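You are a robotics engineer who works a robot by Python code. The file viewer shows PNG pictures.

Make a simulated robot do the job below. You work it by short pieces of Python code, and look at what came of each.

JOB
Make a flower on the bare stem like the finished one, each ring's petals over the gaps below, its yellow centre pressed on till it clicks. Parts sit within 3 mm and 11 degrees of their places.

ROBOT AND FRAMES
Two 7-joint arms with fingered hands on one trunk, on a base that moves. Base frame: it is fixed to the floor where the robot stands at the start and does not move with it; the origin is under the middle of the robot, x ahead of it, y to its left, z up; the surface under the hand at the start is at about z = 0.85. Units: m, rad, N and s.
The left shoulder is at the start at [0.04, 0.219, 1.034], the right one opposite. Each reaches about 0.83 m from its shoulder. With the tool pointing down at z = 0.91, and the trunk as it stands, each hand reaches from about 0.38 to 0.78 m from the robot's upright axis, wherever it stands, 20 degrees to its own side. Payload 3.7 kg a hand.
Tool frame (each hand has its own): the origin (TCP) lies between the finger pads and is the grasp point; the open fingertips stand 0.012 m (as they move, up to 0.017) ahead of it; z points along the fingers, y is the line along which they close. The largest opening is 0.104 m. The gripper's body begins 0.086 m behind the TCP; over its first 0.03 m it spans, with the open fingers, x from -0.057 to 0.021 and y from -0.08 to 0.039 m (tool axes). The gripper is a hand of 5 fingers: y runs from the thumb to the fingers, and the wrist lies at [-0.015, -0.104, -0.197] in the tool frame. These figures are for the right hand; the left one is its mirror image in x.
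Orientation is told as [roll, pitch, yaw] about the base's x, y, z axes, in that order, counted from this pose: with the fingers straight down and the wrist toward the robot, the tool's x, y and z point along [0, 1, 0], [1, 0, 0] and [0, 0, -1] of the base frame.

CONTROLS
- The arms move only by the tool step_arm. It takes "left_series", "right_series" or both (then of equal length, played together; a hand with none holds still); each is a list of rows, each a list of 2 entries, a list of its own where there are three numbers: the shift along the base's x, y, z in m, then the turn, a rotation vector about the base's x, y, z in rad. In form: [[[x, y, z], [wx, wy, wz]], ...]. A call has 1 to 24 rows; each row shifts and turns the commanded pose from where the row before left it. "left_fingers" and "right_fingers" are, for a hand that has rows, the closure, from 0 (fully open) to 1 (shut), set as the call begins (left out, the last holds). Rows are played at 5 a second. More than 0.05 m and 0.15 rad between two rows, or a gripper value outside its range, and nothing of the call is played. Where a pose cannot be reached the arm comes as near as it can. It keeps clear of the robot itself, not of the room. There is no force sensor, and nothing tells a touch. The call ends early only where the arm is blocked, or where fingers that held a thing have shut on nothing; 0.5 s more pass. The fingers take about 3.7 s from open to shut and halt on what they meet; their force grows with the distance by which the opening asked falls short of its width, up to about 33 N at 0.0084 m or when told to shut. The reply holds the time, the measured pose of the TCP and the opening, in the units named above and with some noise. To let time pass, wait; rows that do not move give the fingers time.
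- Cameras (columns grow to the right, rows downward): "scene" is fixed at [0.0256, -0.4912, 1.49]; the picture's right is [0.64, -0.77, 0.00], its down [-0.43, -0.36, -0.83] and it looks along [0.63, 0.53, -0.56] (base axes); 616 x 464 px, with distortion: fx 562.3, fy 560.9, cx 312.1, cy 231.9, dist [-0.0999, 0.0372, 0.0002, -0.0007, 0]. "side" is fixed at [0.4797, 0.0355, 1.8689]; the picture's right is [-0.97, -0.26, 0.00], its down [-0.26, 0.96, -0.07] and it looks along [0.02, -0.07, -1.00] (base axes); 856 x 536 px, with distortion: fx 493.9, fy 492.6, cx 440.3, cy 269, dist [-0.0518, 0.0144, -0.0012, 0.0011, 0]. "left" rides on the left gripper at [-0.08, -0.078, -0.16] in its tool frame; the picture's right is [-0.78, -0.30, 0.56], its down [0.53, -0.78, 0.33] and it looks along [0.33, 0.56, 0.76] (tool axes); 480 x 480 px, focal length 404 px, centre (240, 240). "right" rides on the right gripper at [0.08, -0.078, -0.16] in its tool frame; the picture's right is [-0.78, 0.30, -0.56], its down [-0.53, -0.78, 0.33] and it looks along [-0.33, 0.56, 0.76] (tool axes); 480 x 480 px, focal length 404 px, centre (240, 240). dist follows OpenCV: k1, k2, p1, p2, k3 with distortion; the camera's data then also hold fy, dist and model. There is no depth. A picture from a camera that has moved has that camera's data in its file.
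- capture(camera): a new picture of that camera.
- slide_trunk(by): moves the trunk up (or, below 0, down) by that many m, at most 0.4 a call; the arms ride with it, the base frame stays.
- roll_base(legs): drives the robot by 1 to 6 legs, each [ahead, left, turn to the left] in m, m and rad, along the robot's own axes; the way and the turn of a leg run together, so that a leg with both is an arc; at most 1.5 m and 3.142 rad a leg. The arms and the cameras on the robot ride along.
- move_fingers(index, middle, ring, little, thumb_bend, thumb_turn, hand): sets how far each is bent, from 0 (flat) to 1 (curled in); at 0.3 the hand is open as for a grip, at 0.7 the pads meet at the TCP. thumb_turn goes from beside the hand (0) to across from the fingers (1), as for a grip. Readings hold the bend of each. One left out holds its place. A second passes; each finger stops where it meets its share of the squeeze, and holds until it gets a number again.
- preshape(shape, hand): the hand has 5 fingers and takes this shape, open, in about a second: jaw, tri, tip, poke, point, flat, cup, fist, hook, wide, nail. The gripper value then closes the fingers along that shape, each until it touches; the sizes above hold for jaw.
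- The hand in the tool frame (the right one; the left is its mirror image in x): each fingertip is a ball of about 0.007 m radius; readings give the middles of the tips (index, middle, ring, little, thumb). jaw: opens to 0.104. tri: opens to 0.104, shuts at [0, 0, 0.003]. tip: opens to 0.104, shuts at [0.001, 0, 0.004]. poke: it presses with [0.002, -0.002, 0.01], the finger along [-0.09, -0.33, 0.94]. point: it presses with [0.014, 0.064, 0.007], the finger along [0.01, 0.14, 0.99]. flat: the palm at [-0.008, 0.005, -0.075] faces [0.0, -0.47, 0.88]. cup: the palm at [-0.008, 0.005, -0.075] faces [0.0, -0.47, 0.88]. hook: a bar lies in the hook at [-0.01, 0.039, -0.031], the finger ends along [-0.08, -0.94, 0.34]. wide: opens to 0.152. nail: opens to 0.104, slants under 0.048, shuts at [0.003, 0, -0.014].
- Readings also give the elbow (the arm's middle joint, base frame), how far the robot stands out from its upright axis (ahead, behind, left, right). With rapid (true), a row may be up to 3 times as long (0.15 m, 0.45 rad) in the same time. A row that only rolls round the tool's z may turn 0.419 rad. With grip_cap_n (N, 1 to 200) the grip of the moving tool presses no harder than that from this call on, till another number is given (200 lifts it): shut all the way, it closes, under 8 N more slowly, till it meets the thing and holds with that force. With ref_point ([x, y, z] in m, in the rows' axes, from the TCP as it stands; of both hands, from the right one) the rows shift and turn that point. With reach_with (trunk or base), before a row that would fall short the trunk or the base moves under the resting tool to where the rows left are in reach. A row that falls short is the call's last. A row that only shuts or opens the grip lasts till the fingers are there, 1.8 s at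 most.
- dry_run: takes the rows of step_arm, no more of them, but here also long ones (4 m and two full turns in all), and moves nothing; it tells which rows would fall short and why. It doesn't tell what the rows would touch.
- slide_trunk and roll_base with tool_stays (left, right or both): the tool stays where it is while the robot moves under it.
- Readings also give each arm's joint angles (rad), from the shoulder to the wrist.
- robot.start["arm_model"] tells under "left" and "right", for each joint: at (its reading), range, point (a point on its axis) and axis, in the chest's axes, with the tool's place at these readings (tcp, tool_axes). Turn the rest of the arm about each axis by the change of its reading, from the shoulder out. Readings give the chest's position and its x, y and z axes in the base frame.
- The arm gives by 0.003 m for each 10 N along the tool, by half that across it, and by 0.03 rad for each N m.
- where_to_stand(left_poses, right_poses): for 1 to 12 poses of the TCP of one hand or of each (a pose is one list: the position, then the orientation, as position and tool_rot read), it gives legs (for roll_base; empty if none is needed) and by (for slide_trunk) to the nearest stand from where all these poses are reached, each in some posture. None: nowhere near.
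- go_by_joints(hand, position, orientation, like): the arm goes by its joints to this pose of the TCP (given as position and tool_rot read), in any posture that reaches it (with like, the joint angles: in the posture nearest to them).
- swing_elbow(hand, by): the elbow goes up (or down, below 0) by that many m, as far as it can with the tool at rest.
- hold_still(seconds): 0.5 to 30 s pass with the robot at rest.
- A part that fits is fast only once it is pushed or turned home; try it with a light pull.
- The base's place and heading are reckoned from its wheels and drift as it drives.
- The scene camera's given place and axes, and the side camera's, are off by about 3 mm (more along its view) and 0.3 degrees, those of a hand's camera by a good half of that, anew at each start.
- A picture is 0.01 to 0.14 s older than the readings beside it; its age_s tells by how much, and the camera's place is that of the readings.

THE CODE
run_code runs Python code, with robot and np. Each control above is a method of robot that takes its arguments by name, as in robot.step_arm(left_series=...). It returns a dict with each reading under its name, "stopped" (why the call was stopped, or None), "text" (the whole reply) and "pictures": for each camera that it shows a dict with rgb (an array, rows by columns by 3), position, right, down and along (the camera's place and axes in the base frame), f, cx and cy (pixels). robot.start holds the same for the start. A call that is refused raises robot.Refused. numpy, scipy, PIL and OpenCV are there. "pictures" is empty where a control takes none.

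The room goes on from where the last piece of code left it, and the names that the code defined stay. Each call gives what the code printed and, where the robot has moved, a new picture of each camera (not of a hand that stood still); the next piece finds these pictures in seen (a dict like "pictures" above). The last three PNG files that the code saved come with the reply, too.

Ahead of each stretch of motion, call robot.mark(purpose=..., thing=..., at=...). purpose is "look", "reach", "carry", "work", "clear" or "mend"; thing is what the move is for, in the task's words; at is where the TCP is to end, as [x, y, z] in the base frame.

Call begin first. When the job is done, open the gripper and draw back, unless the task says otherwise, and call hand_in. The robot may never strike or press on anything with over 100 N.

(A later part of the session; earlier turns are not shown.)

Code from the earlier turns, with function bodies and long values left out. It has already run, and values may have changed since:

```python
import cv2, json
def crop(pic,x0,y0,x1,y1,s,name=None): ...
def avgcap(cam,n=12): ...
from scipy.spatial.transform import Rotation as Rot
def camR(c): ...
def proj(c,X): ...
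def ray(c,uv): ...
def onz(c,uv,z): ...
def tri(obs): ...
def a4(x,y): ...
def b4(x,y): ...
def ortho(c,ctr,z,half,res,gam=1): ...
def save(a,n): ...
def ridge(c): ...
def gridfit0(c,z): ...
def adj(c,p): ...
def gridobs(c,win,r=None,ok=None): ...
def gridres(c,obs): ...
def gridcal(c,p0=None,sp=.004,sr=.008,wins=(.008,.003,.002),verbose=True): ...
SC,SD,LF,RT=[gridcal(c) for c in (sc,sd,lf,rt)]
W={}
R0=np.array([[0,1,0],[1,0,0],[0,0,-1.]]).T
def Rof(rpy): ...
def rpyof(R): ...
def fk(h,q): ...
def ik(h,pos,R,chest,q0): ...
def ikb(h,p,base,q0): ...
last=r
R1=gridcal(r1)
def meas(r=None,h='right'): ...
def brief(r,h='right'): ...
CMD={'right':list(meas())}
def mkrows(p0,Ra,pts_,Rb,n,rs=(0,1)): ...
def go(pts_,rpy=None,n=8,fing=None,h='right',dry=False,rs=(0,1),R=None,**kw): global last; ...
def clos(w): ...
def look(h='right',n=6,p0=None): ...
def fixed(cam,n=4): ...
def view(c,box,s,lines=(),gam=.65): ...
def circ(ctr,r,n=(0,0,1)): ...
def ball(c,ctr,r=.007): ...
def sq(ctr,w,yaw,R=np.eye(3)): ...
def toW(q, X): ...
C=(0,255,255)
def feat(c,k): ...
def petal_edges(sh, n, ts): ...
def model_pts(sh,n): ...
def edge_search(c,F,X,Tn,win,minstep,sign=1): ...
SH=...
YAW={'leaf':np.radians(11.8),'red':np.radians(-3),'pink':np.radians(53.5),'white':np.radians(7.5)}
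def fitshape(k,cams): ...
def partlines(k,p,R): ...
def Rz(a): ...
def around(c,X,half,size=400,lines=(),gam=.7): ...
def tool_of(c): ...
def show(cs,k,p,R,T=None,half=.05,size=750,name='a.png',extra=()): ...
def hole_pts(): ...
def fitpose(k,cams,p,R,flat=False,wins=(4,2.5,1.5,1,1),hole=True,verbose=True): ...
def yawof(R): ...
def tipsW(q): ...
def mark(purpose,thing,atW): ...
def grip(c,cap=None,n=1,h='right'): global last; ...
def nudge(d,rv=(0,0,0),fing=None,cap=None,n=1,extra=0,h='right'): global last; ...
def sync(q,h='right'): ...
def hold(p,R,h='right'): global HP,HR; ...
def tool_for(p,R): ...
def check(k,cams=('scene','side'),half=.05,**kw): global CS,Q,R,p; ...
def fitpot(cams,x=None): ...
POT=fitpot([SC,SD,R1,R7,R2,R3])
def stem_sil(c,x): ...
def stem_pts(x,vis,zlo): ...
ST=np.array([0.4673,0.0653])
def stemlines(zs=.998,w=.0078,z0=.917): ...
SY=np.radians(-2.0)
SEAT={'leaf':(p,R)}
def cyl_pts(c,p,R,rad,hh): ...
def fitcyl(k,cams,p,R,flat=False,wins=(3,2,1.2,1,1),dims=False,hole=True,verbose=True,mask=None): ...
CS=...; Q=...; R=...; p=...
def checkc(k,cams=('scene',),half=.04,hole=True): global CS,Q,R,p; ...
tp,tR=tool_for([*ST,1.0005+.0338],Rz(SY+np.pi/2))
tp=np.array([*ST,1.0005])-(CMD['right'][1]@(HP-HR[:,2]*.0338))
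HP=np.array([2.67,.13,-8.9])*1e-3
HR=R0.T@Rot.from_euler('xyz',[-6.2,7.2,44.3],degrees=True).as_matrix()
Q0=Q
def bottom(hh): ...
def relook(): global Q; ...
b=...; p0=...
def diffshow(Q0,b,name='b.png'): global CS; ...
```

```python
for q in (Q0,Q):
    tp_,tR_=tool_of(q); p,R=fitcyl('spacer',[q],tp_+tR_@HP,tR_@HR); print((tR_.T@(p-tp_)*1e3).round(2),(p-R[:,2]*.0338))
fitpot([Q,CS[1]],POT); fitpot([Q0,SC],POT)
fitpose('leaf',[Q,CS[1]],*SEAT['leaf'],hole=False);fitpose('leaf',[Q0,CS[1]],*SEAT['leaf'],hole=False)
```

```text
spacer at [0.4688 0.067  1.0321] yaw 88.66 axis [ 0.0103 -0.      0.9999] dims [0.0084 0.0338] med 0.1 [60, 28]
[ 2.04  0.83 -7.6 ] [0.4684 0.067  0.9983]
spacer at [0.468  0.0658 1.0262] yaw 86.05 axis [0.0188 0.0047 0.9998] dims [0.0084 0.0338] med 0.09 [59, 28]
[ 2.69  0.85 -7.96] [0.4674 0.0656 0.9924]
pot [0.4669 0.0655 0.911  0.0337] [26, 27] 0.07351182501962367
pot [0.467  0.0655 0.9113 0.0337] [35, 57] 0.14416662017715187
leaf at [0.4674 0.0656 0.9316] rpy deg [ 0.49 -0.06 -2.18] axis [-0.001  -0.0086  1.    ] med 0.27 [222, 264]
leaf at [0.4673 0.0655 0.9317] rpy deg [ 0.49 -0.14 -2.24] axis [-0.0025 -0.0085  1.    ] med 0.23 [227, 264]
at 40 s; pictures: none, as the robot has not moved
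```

```python
Q0=Q; p0=CMD['right'][0]
go(p0+[-.0003,0,-.012],n=4); relook(); b=bottom(.0338); print((b[:2]-ST)*1e3,b[2])
tp_,tR_=tool_of(Q); p,R=fitcyl('spacer',[Q],tp_+tR_@HP,tR_@HR); print((tR_.T@(p-tp_)*1e3).round(2),(p-R[:,2]*.0338))
diffshow(Q0,b)
```

```text
t 41.6 stop None pos [0.4663, 0.061, 1.0053] rot [0.166, -0.014, 0.76] open 0.0162 
 tips [[0.0008, 0.0117, 0.0033], [-0.0087, -0.0016, -0.0588], [0.0007, -0.0149, 0.002]] bend [0.66, 1.0, 1.0, 1.0, 0.64, 1.0] 
 q [1.702, 0.885, -1.157, 2.002, -1.648, 1.433, -2.292] el [0.4126, -0.3151, 1.0704] chest [0.0019, 0.0015, 1.0342]
 err mm [-1.8 -3.3 -0.6] deg [-0.02 -0.04 -0.13]
n 186 med 0.027 dp mm [ 0.96  1.72 -0.2 ] dr deg [0.067 0.155 0.073] sd [0.14 0.16 0.1 ]
 true err mm [-0.02 -1.17 -0.63] deg [ 0.02 -0.    0.05]
[-0.0207 -1.2583] 0.9806587657540253
spacer at [0.4677 0.0646 1.0137] yaw 86.12 axis [ 0.0256 -0.0107  0.9996] dims [0.0084 0.0338] med 0.1 [57, 28]
[ 2.66  0.83 -8.08] [0.4669 0.0649 0.9799]
at 42 s; pictures: scene, right, side, b.png
```

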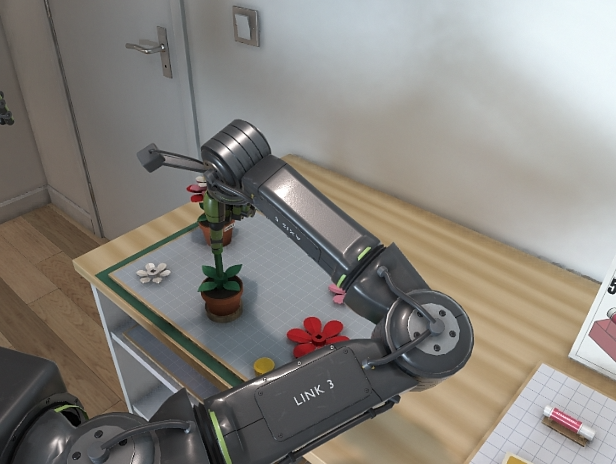

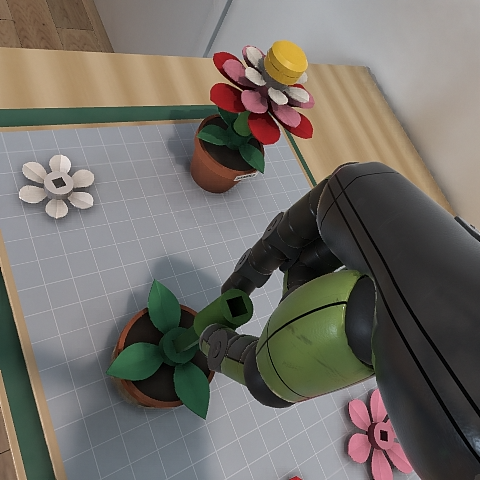

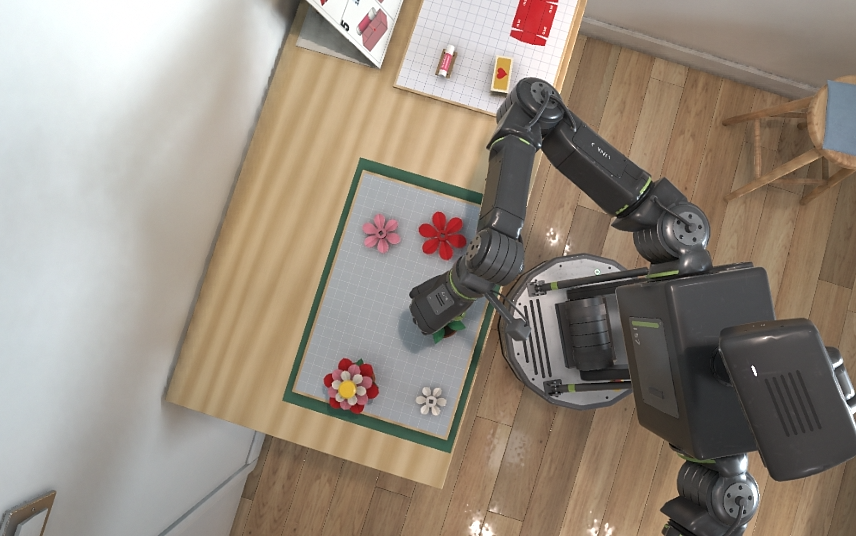

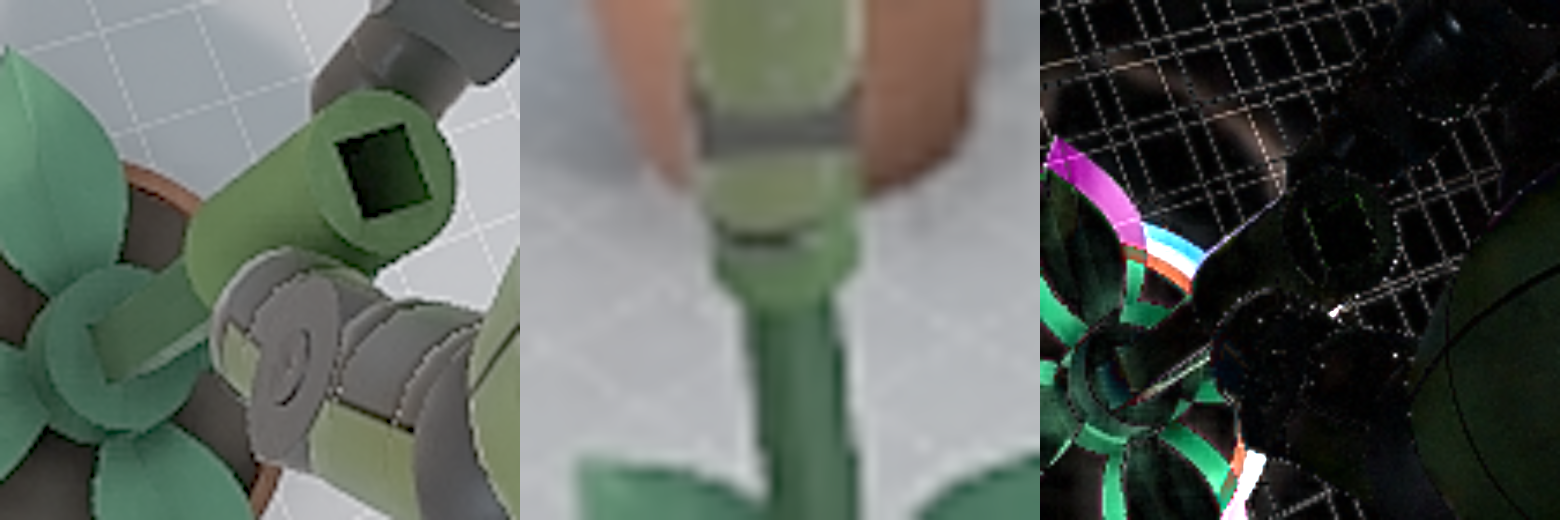

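```python
Q0=Q; p0=CMD['right'][0]
go([p0+[-.0002,.0007,-.008],p0+[-.0002,.0007,-.047]],n=9); relook(); b=bottom(.0338); print((b[:2]-ST)*1e3,b[2])
tp_,tR_=tool_of(Q); p,R=fitcyl('spacer',[Q],tp_+tR_@HP,tR_@HR,hole=False); h_=tR_.T@(p-tp_); print((h_*1e3).round(2),(p-R[:,2]*.0338))
diffshow(Q0,b,'a.png')
if last['stopped'] is None:
    mark('clear','green spacer',[*ST,1.03])
    grip(clos(.036)); relook(); CS=[Q,fixed('scene')]
    show(CS,'spacer',np.array([*ST,.9655]),Rz(SY),half=.05,name='b.png')
```

```text
t 43.7 stop None pos [0.4648, 0.0628, 0.9589] rot [0.166, -0.014, 0.76] open 0.0147 
 tips [[0.0008, 0.0117, 0.0033], [-0.0087, -0.0016, -0.0588], [-0.0009, -0.0143, 0.0026]] bend [0.66, 1.0, 1.0, 1.0, 0.65, 1.0] 
 q [1.604, 0.916, -1.196, 2.073, -1.744, 1.354, -2.262] el [0.4106, -0.322, 1.051] chest [0.002, 0.0013, 1.0342]
 err mm [-3.1 -1.1  0.7] deg [-0.03 -0.03 -0.17]
n 179 med 0.027 dp mm [1.68 2.79 0.85] dr deg [0.067 0.048 0.031] sd [0.09 0.11 0.08]
 true err mm [-0.72  1.47  0.82] deg [-0.01  0.02 -0.05]
[-0.9523  0.9039] 0.9344822870126638
spacer at [0.4656 0.0661 0.9682] yaw 88.49 axis [-0.0977 -0.0226  0.995 ] dims [0.0084 0.0338] med 0.04 [23]
[ 3.15 -0.49 -8.77] [0.4689 0.0669 0.9346]
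t 45.2 stop None pos [0.4647, 0.063, 0.9588] rot [0.166, -0.014, 0.76] open 0.0369 
 tips [[0.0005, 0.0259, 0.004], [-0.0095, -0.0043, -0.0467], [0.0002, -0.0264, 0.0025]] bend [0.56, 0.93, 0.96, 0.96, 0.56, 1.0] 
 q [1.604, 0.916, -1.196, 2.073, -1.744, 1.354, -2.26] el [0.4106, -0.322, 1.051] chest [0.0019, 0.0014, 1.0342]
n 171 med 0.029 dp mm [1.66 2.73 0.83] dr deg [0.073 0.041 0.038] sd [0.09 0.11 0.08]
 true err mm [-0.13  0.14 -0.08] deg [-0.01 -0.03  0.02]
at 45 s; pictures: scene, right, side, a.png, b.png
```

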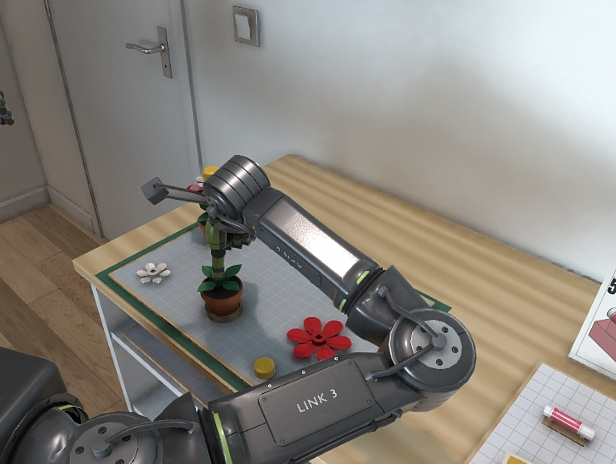

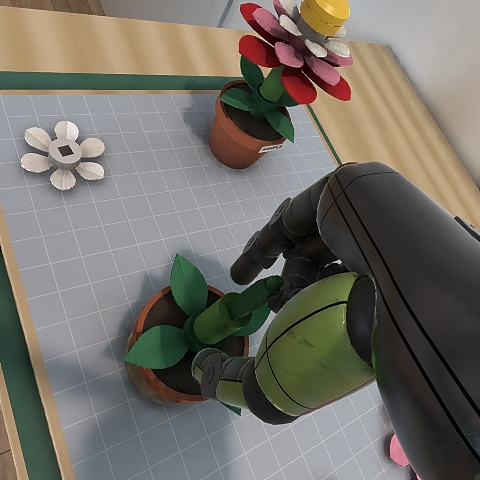

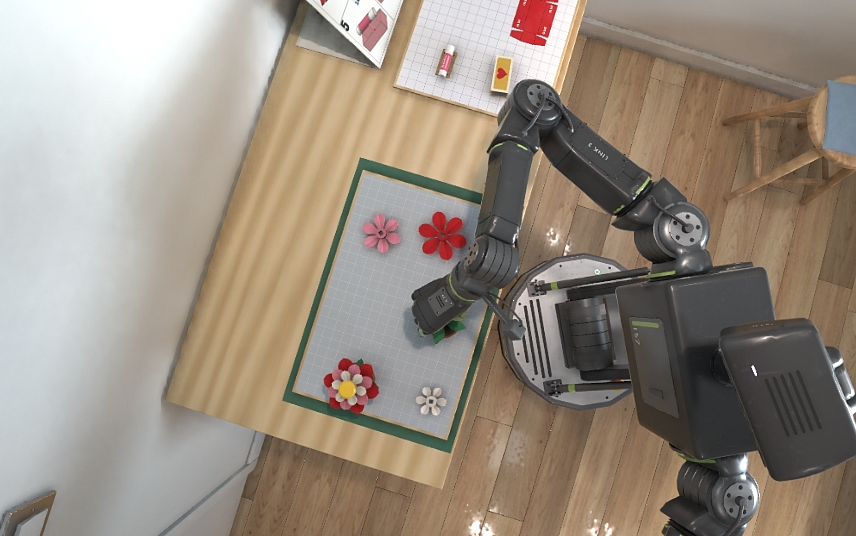

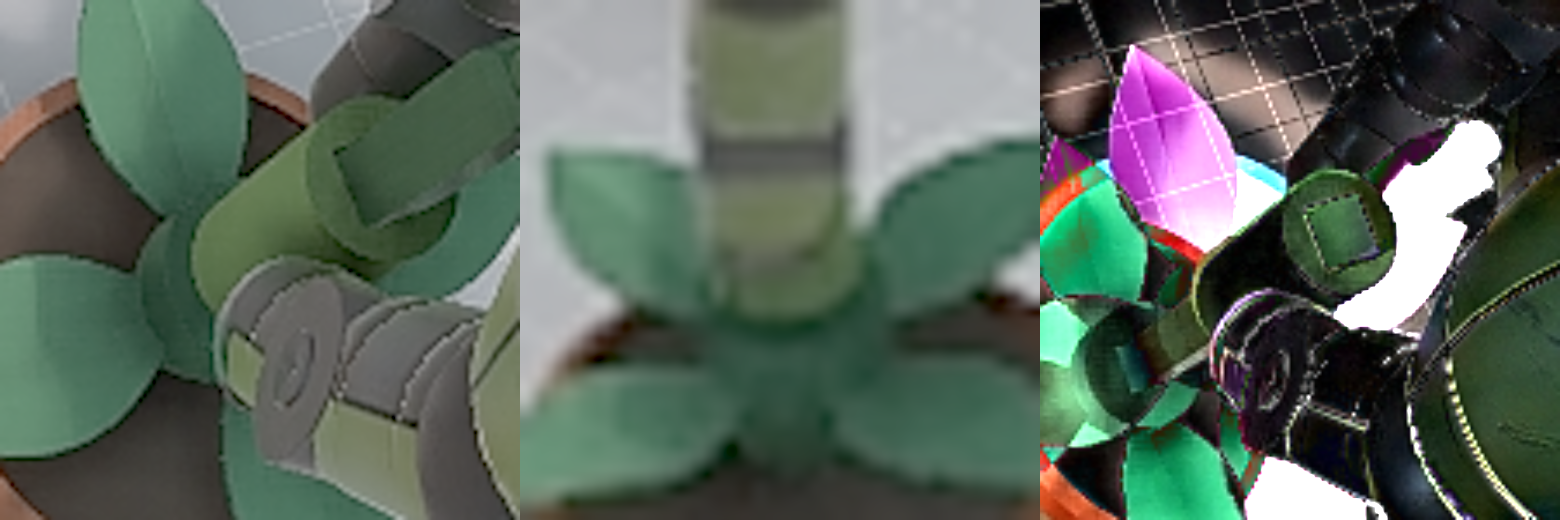

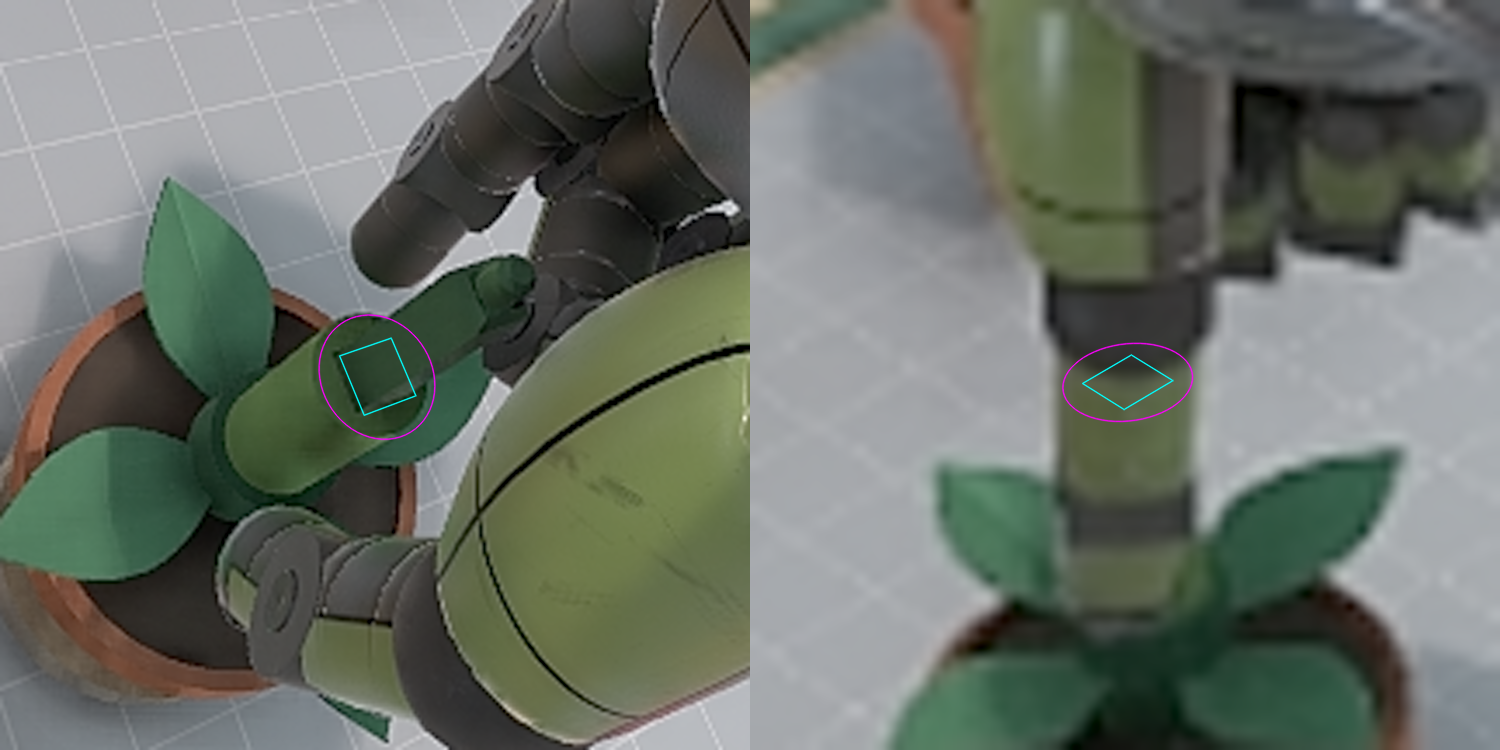

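```python
SY=np.radians(-2.7); ST=np.array([0.4672,0.0655])
pin=np.array([0.0003,0.0,0.0035])
Rg=Rof([.08,0,YAW['red']+np.pi/6]); tgt=W['red']+[0,0,-.0015]-Rg@pin; p0=CMD['right'][0]
path=[p0+[.014,-.016,.008],p0+[.032,-.05,.012],[.510,-.075,.935],tgt+[0,0,.016]]
rows=mkrows(*CMD['right'],path+[tgt],Rg,13,(.2,.8)); d=robot.dry_run(right_series=rows); print(d['text'])
if d['text'].startswith('every row'):
    mark('reach','red petal ring',tgt)
    go(path,R=Rg,n=12,rs=(.2,.85),fing=clos(.030))
    relook(); CS=[Q,fixed('scene')]; T=tipsW(Q)
    p,R=fitpose('red',[Q],W['red'],Rz(YAW['red']),flat=True)
    print((T[0]+T[4])/2-p)
    show(CS,'red',p,R,T,half=.06)
```

```text
every row is in reach
right fingertips at the last pose, as now bent (base frame): [[0.532, -0.093, 0.867], [0.512, -0.117, 0.917], [0.517, -0.134, 0.925], [0.521, -0.145, 0.929], [0.486, -0.115, 0.868]]
t 48.1 stop None pos [0.5093, -0.1053, 0.8872] rot [0.082, 0.008, 0.454] open 0.0299 
 tips [[-0.0006, 0.0225, 0.0046], [-0.0095, -0.0043, -0.0467], [0.0001, -0.0229, 0.0032]] bend [0.57, 0.93, 0.95, 0.96, 0.58, 1.0] 
 q [1.414, 1.412, -1.213, 2.217, -1.868, 1.239, -2.316] el [0.3128, -0.4407, 1.03] chest [0.0006, -0.0002, 1.0345]
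 err mm [-2.2 -4.6 -0.8] deg [-0.1   0.46 -0.43]
n 163 med 0.014 dp mm [1.91 2.76 1.43] dr deg [-0.009 -0.037  0.001] sd [0.05 0.08 0.06]
 true err mm [-0.07 -0.98 -0.34] deg [-0.14  0.34 -0.31]
red at [ 0.5111 -0.1001  0.87  ] rpy deg [ 0.    0.   -3.61] axis [0. 0. 1.] med 0.32 [318, 28]
[ 0.0001 -0.0016  0.0137]
at 48 s; pictures: scene, right, side, a.png
```

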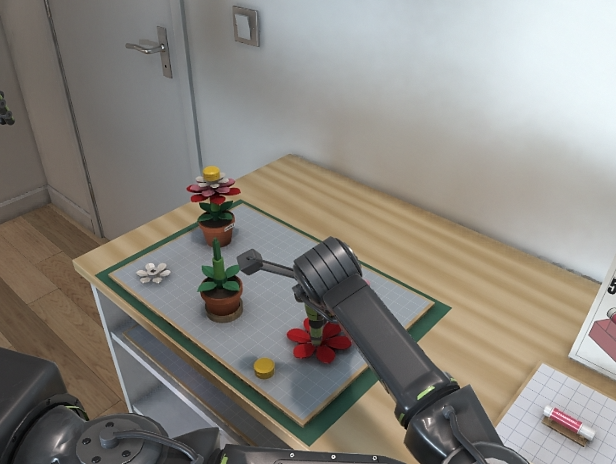

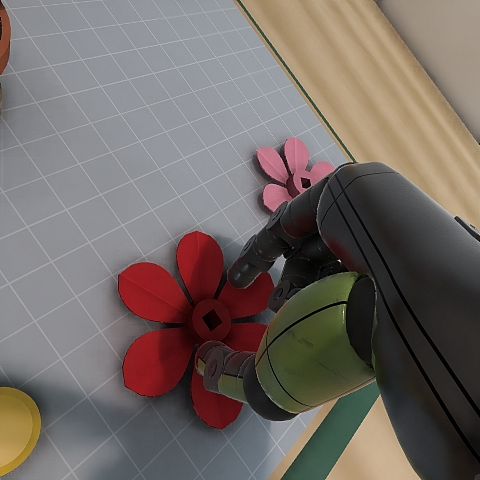

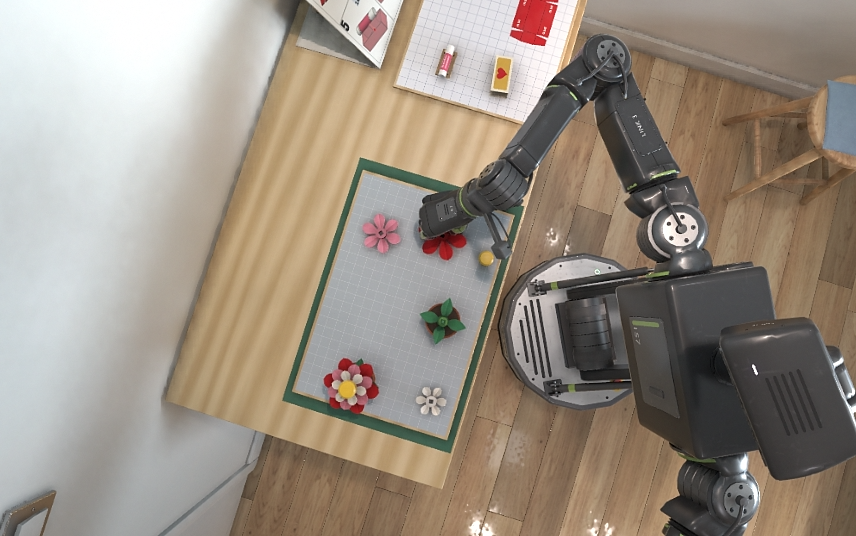

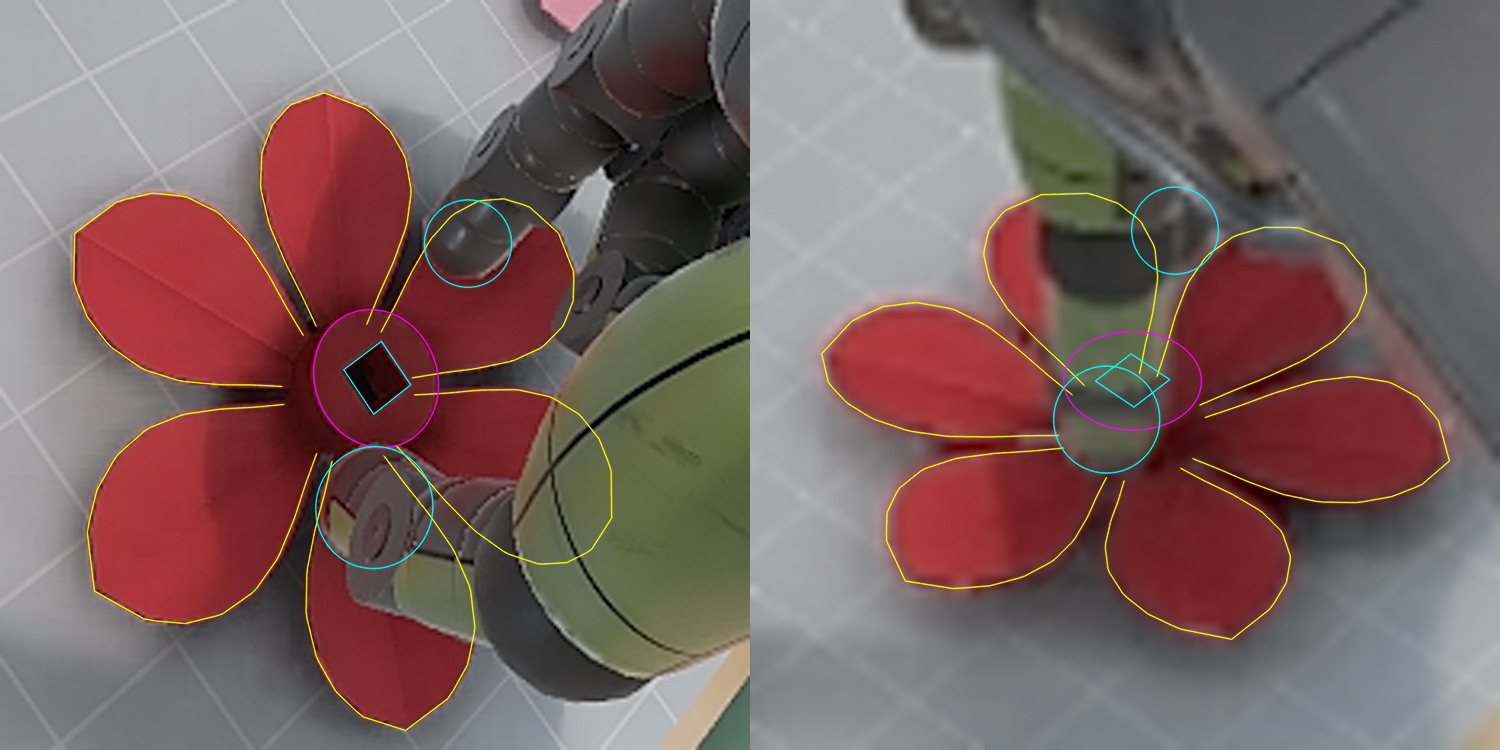

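```python
fitshape('red',[Q,Q,SC,RT,R1]); QR=Q
def descend_pinch(k,dz,cap=6):
    global p,R,CS,T
    Rg=CMD['right'][1]; tgt=W[k]+[0,0,dz+.001]-Rg@pin
    go([[tgt[0],tgt[1],tgt[2]+.006],tgt],n=4); relook()
    p,R=fitpose(k,[Q],W[k],Rz(YAW[k]),flat=True)
    e=CMD['right'][0]+CMD['right'][1]@pin-(p+[0,0,dz]); print('e',e*1e3)
    if np.linalg.norm(p-W[k])<.001 and np.linalg.norm(e)<.0035:
        nudge(-e,fing=1,cap=cap,extra=6)
        relook(); CS=[Q,fixed('scene')]; T=tipsW(Q)
        p,R=fitpose(k,CS,p,R); hold(p,R); print((T[[0,4]]-p)*1e3)
        show(CS,k,p,R,T,half=SH[k][0]*1.15)
descend_pinch('red',-.0018)
```

```text
red [ 0.5112 -0.1002] yaw -3.58 [ 51.7 -10.4  -5.8 190.    4.8   7.6  10.5  13.   14.3  13.7  11.4   7.5] med 0.14 [320, 320, 400, 256, 275]
t 49.4 stop None pos [0.5106, -0.1038, 0.875] rot [0.079, -0.002, 0.455] open 0.0302 
 tips [[0.0005, 0.0219, 0.0038], [-0.0095, -0.0043, -0.0467], [0.0001, -0.0229, 0.0032]] bend [0.58, 0.93, 0.95, 0.96, 0.58, 1.0] 
 q [1.382, 1.415, -1.227, 2.224, -1.909, 1.203, -2.299] el [0.3121, -0.4423, 1.026] chest [0.0008, 0.0001, 1.0332]
 err mm [-0.9 -3.1  2.3] deg [ 0.13 -0.47 -0.06]
n 151 med 0.015 dp mm [1.5  3.46 0.28] dr deg [-0.03   0.067  0.125] sd [0.04 0.07 0.06]
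 true err mm [0.57 0.84 3.07] deg [ 0.18 -0.43 -0.04]
red at [ 0.5113 -0.1     0.87  ] rpy deg [ 0.    0.   -3.83] axis [0. 0. 1.] med 0.25 [282, 28]
e [0.478  0.69   4.0734]
at 49 s; pictures: scene, right, side
```

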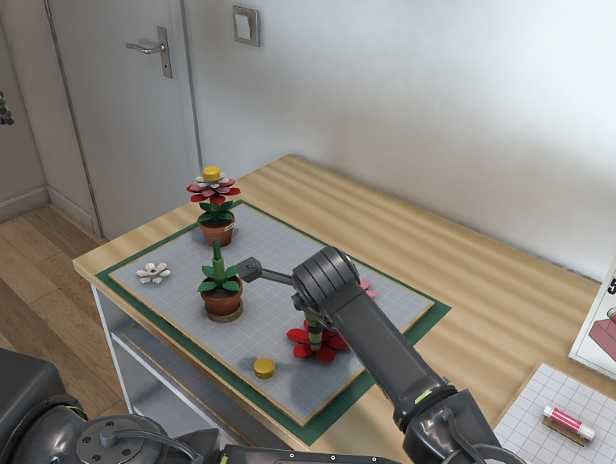

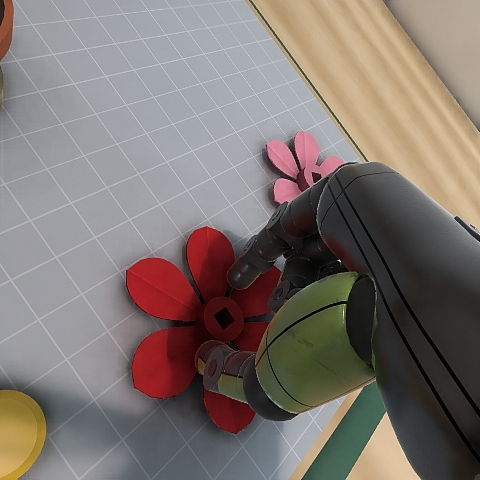

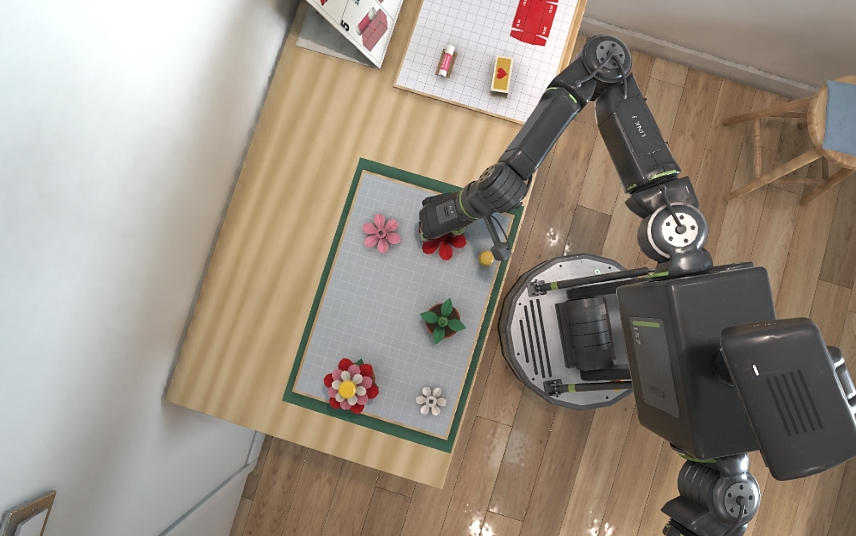

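```python
CS=[Q,fixed('scene'),fixed('side')]; T=tipsW(Q)
fitpose('red',[QR],W['red'],Rz(YAW['red']));fitpose('red',[Q],W['red'],Rz(YAW['red']))
p,R=fitpose('red',CS,W['red'],Rz(YAW['red'])); print((T[[0,4]]-p)*1e3)
g=QR['rgb'][300:380,270:350].mean()/Q['rgb'][300:380,270:350].mean()
save(np.hstack([around(Q,p,.04,750,[],.55),cv2.resize(np.abs(Q['rgb']*g-QR['rgb'])[230:400,150:320]*4,(750,750))]),'a.png')
save(around(CS[1],p,.05,900,[(ball(CS[1],T[4],.0075),C)],.6),'b.png')
print(last['text'])
```

```text
red at [ 0.5112 -0.1002  0.87  ] rpy deg [ 0.04 -0.22 -3.56] axis [-0.0038 -0.0007  1.    ] med 0.15 [323, 28]
red at [ 0.5114 -0.1     0.8701] rpy deg [-0.56  0.53 -3.97] axis [0.0093 0.0099 0.9999] med 0.18 [284, 28]
red at [ 0.5114 -0.1     0.87  ] rpy deg [-0.35  0.63 -3.95] axis [0.0111 0.0061 0.9999] med 0.19 [281, 28, 294, 247]
[[ 19.9908  10.5097   2.0749]
 [-20.0499  -9.5918   2.5609]]
time_s: 49.4
left_position: [0.3184, 0.4579, 1.1167]
left_tool_rot: [0.001, 0.003, 0.412]
left_opening: 0.1036
left_shape: jaw
left_bend: [0.3, 0.3, 0.3, 0.3, 0.3, 0.97]
left_fingertips: [[-0.0065, 0.0581, 0.0033], [0.012, 0.0582, 0.0044], [0.0282, 0.0597, 0.0003], [0.0433, 0.0567, -0.0193], [0.0008, -0.0586, 0.0022]]
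left_joint angles: [1.719, 0.836, -0.752, 1.655, 1.251, -2.009, 0.611]
left_elbow: [0.0587, 0.5144, 1.0804]
right_position: [0.5106, -0.1038, 0.875]
right_tool_rot: [0.079, -0.002, 0.455]
right_opening: 0.0302
right_shape: tip
right_bend: [0.58, 0.93, 0.95, 0.96, 0.58, 1.0]
right_fingertips: [[0.0005, 0.0219, 0.0038], [-0.0095, -0.0043, -0.0467], [-0.0248, -0.0078, -0.0545], [-0.0357, -0.0079, -0.0621], [0.0001, -0.0229, 0.0032]]
right_joint angles: [1.382, 1.415, -1.227, 2.224, -1.909, 1.203, -2.299]
right_elbow: [0.3121, -0.4423, 1.026]
right joints allow a turn about the tool's z of: [5.585, -0.349]
trunk travel left (down, up): [-0.271, 0.2]
robot x, y, heading: [-0.0013, -0.0018, 0.415]
stands out: [0.552, 0.411, 0.524, 0.598]
chest position: [0.0008, 0.0001, 1.0332]
chest axes: [[0.916, 0.4012, -0.0003], [-0.4012, 0.916, 0.0], [0.0003, 0.0001, 1.0]]
at 49 s; pictures: a.png, b.png
```

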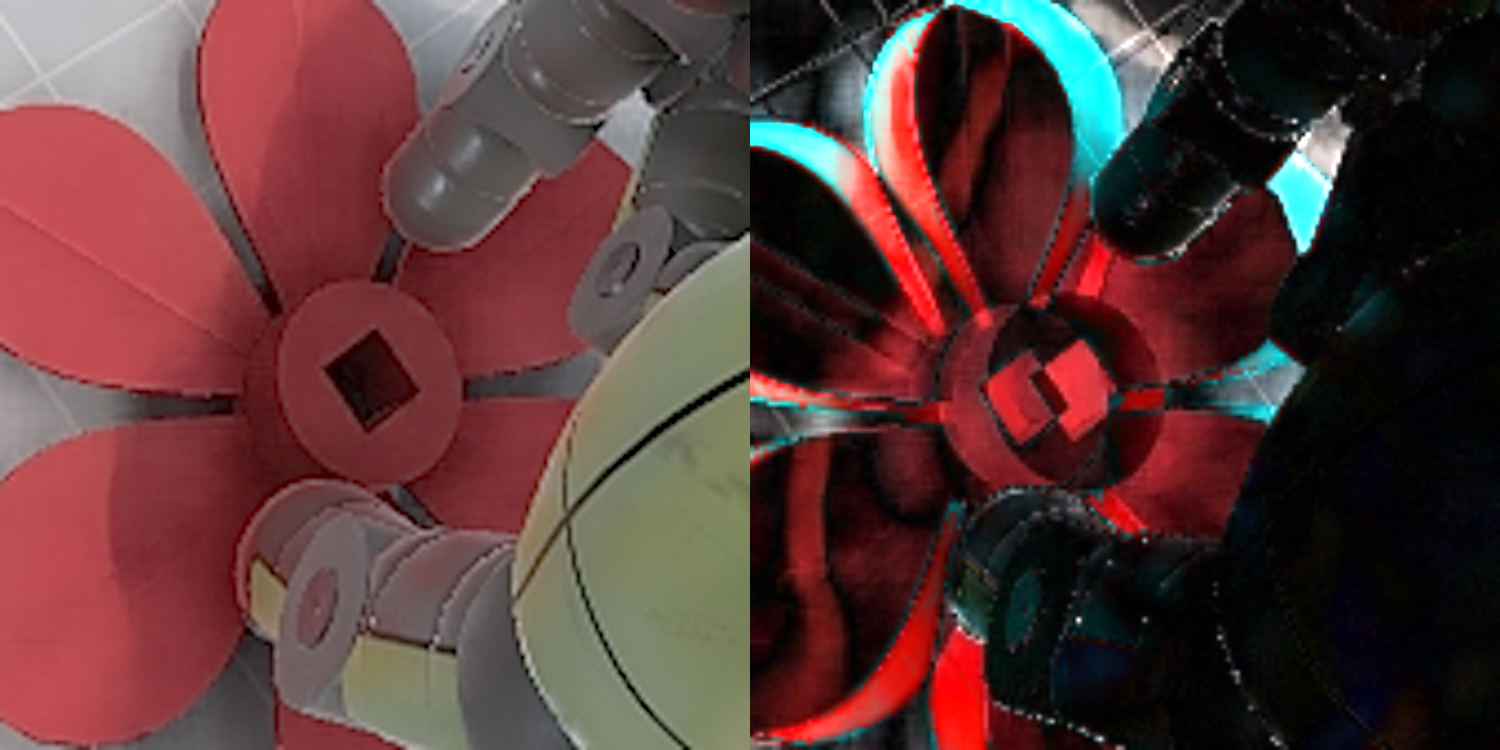

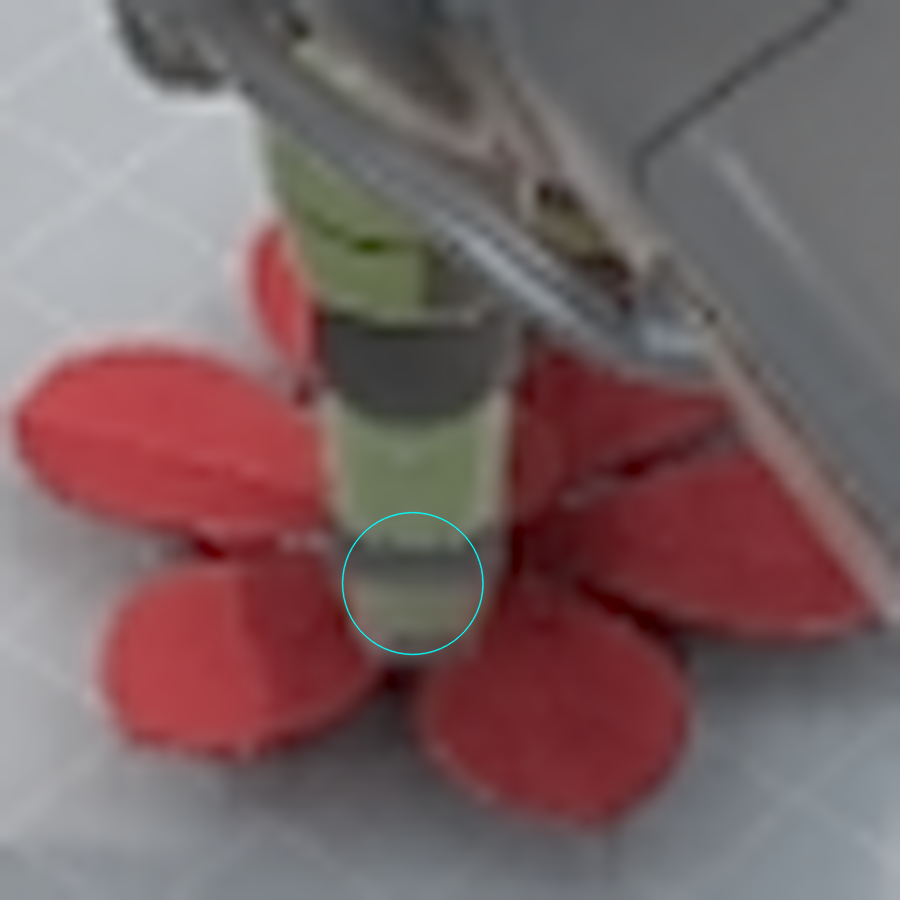

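```python
p_before=CMD['right'][0].copy()
nudge(np.array([0,-.0003,.0016]),fing=1,cap=6,extra=6)
relook(); CS=[Q,fixed('scene'),fixed('side')]; T=tipsW(Q); print((CMD['right'][0]-p_before)*1e3,last['chest axes'][2])
p,R=fitpose('red',CS,p,R); hold(p,R); print((T[[0,4]]-p)*1e3)
show(CS[:2],'red',p,R,T,half=.055)
```

```text
t 51.3 stop None pos [0.5091, -0.1039, 0.8739] rot [0.079, 0.007, 0.452] open 0.0156 
 tips [[0.0, 0.0139, 0.0041], [-0.0079, -0.0032, -0.056], [-0.0004, -0.0172, 0.0031]] bend [0.63, 0.99, 1.0, 1.0, 0.63, 1.0] 
 q [1.382, 1.414, -1.227, 2.224, -1.906, 1.208, -2.299] el [0.3123, -0.4404, 1.0305] chest [0.0013, -0.0, 1.0332]
n 157 med 0.013 dp mm [2.1  3.21 0.3 ] dr deg [-0.049  0.03   0.031] sd [0.04 0.07 0.05]
 true err mm [-0.79  0.19 -2.65] deg [-0.21  0.38  0.02]
[-0.7934 -0.1097 -1.0453] [0.0007, 0.0001, 1.0]
red at [ 0.5111 -0.1001  0.8697] rpy deg [ 0.4  -0.13 -4.51] axis [-0.0024 -0.007   1.    ] med 0.18 [283, 28, 311, 249]
 in hand [-0.4  -0.2   4.94] [ -3.36  -2.71 -30.51]
[[ 12.515    6.507    0.7837]
 [-15.195   -7.6076   1.927 ]]
at 51 s; pictures: scene, right, side, a.png
```

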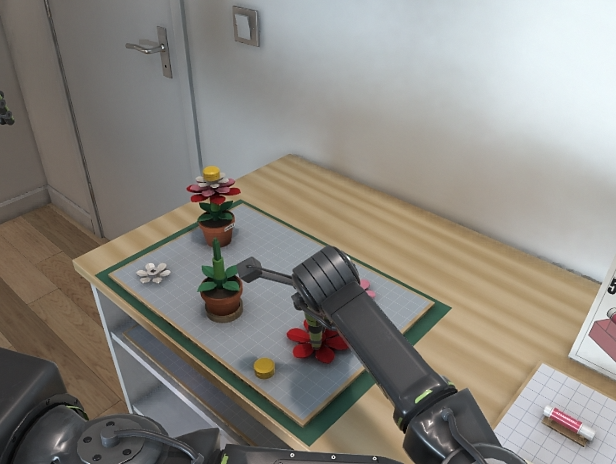

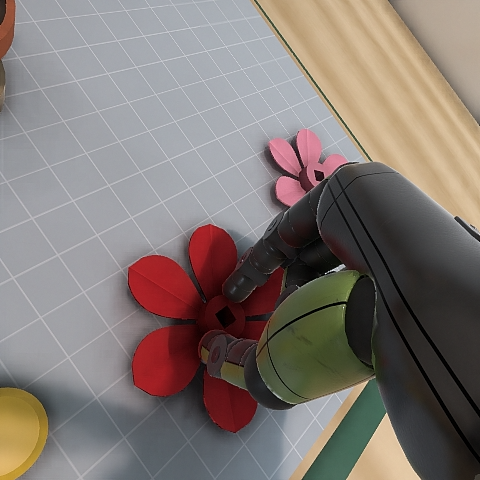

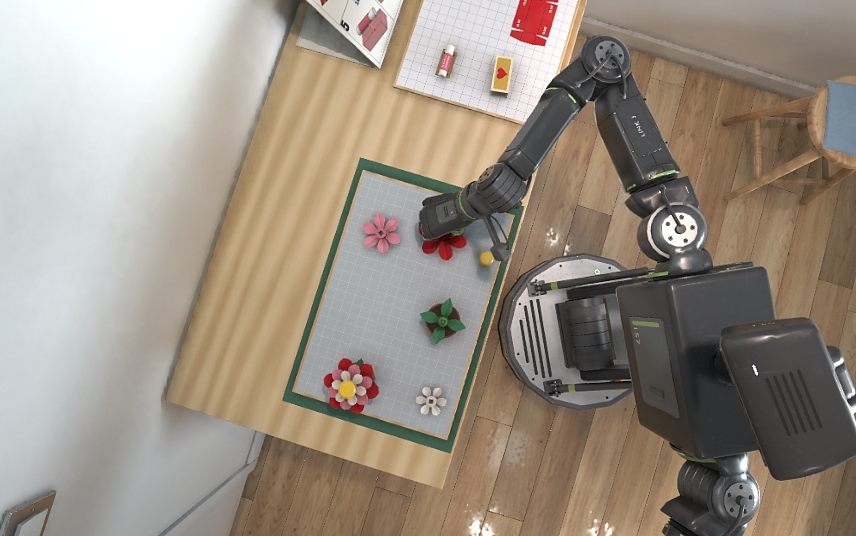

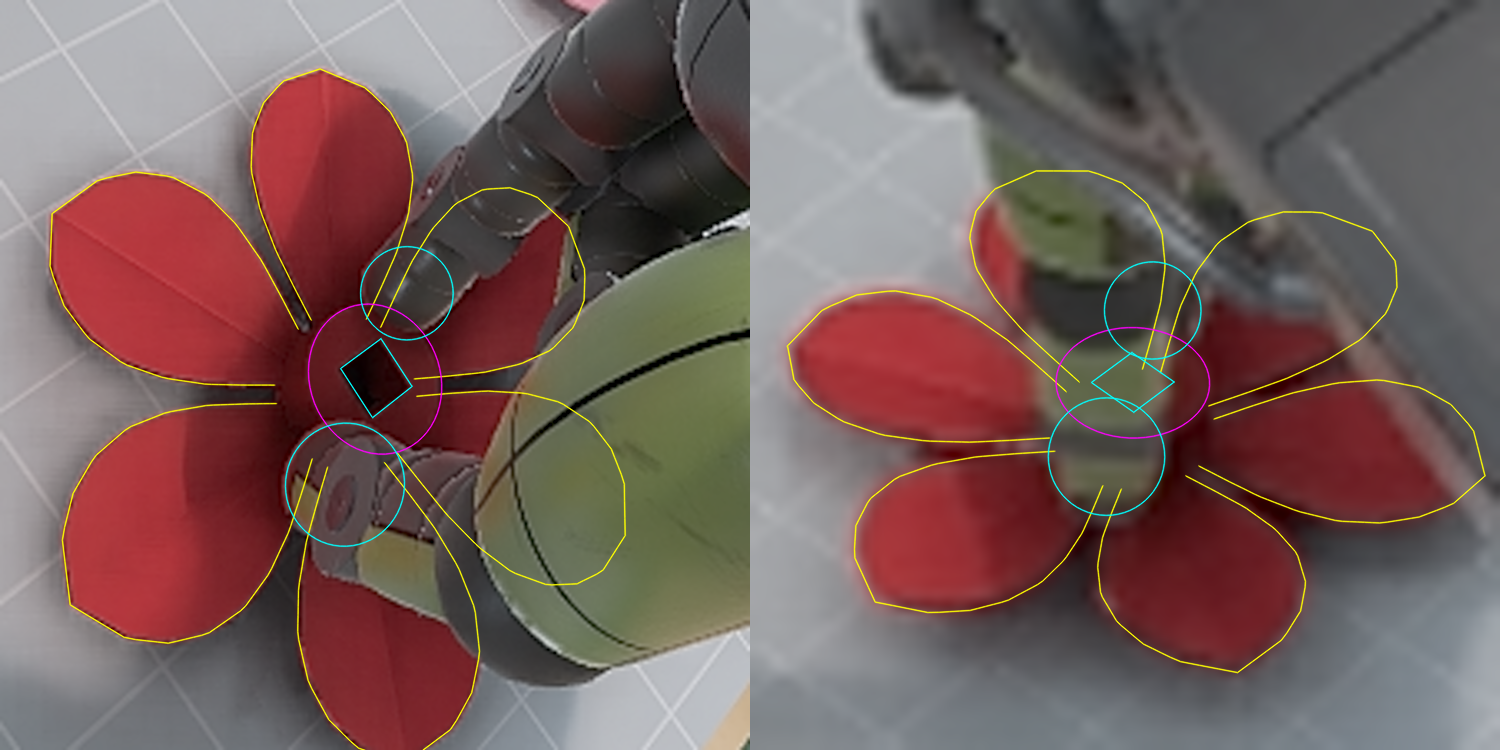

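```python
mark('carry','red petal ring',[*ST,.983])
go(CMD['right'][0]+[0,0,.014],n=4)
def check(k,cams=('scene','side'),**kw):
    global Q,CS,p,R
    relook(); CS=[Q]+[fixed(c) for c in cams]; p0,R0_=CMD['right'][0]+CMD['right'][1]@HP,CMD['right'][1]@HR
    p,R=fitpose(k,[Q],p0,R0_,**kw); hold(p,R)
    p,R=fitpose(k,CS,p,R,**kw); hold(p,R)
    b=p-R[:,2]*.012; print(' bottom - stem mm',((b[:2]-ST)*1e3).round(2),'z bottom',b[2].round(4),'yaw diff',np.degrees(yawof(R)-SY).round(2))
    show(CS,k,p,R,half=SH[k][0]*1.15,size=520 if len(CS)>2 else 750,extra=stemlines())
check('red')
```

```text
t 52.6 stop None pos [0.5095, -0.1031, 0.8871] rot [0.081, 0.006, 0.457] open 0.0102 
 tips [[0.0008, 0.0082, 0.0031], [-0.008, -0.0028, -0.056], [-0.0001, -0.0113, 0.0017]] bend [0.7, 0.98, 1.0, 1.0, 0.66, 1.0] 
 q [1.405, 1.408, -1.204, 2.215, -1.871, 1.241, -2.313] el [0.3131, -0.4403, 1.0289] chest [0.0011, 0.0005, 1.0336]
 err mm [-1.8 -3.2 -1.6] deg [0.06 0.05 0.07]
n 170 med 0.013 dp mm [ 1.4   2.7  -0.02] dr deg [0.01  0.077 0.129] sd [0.05 0.07 0.05]
 true err mm [ 0.53 -0.38 -1.47] deg [0.03 0.03 0.02]
red at [ 0.5104 -0.101   0.8701] rpy deg [-0.1 -0.3 -7.4] axis [-0.0052  0.0018  1.    ] med 0.15 [309, 12]
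 in hand [-1.31 -1.47 17.13] [ -3.72  -3.14 -33.41]
red at [ 0.5104 -0.101   0.8699] rpy deg [ 0.13 -0.19 -7.39] axis [-0.0033 -0.0024  1.    ] med 0.16 [310, 12, 354, 224]
 in hand [-1.4  -1.44 17.29] [ -3.5   -3.   -33.41]
 bottom - stem mm [  43.25 -166.49] z bottom 0.8579 yaw diff -4.69
at 53 s; pictures: scene, right, side, a.png
```

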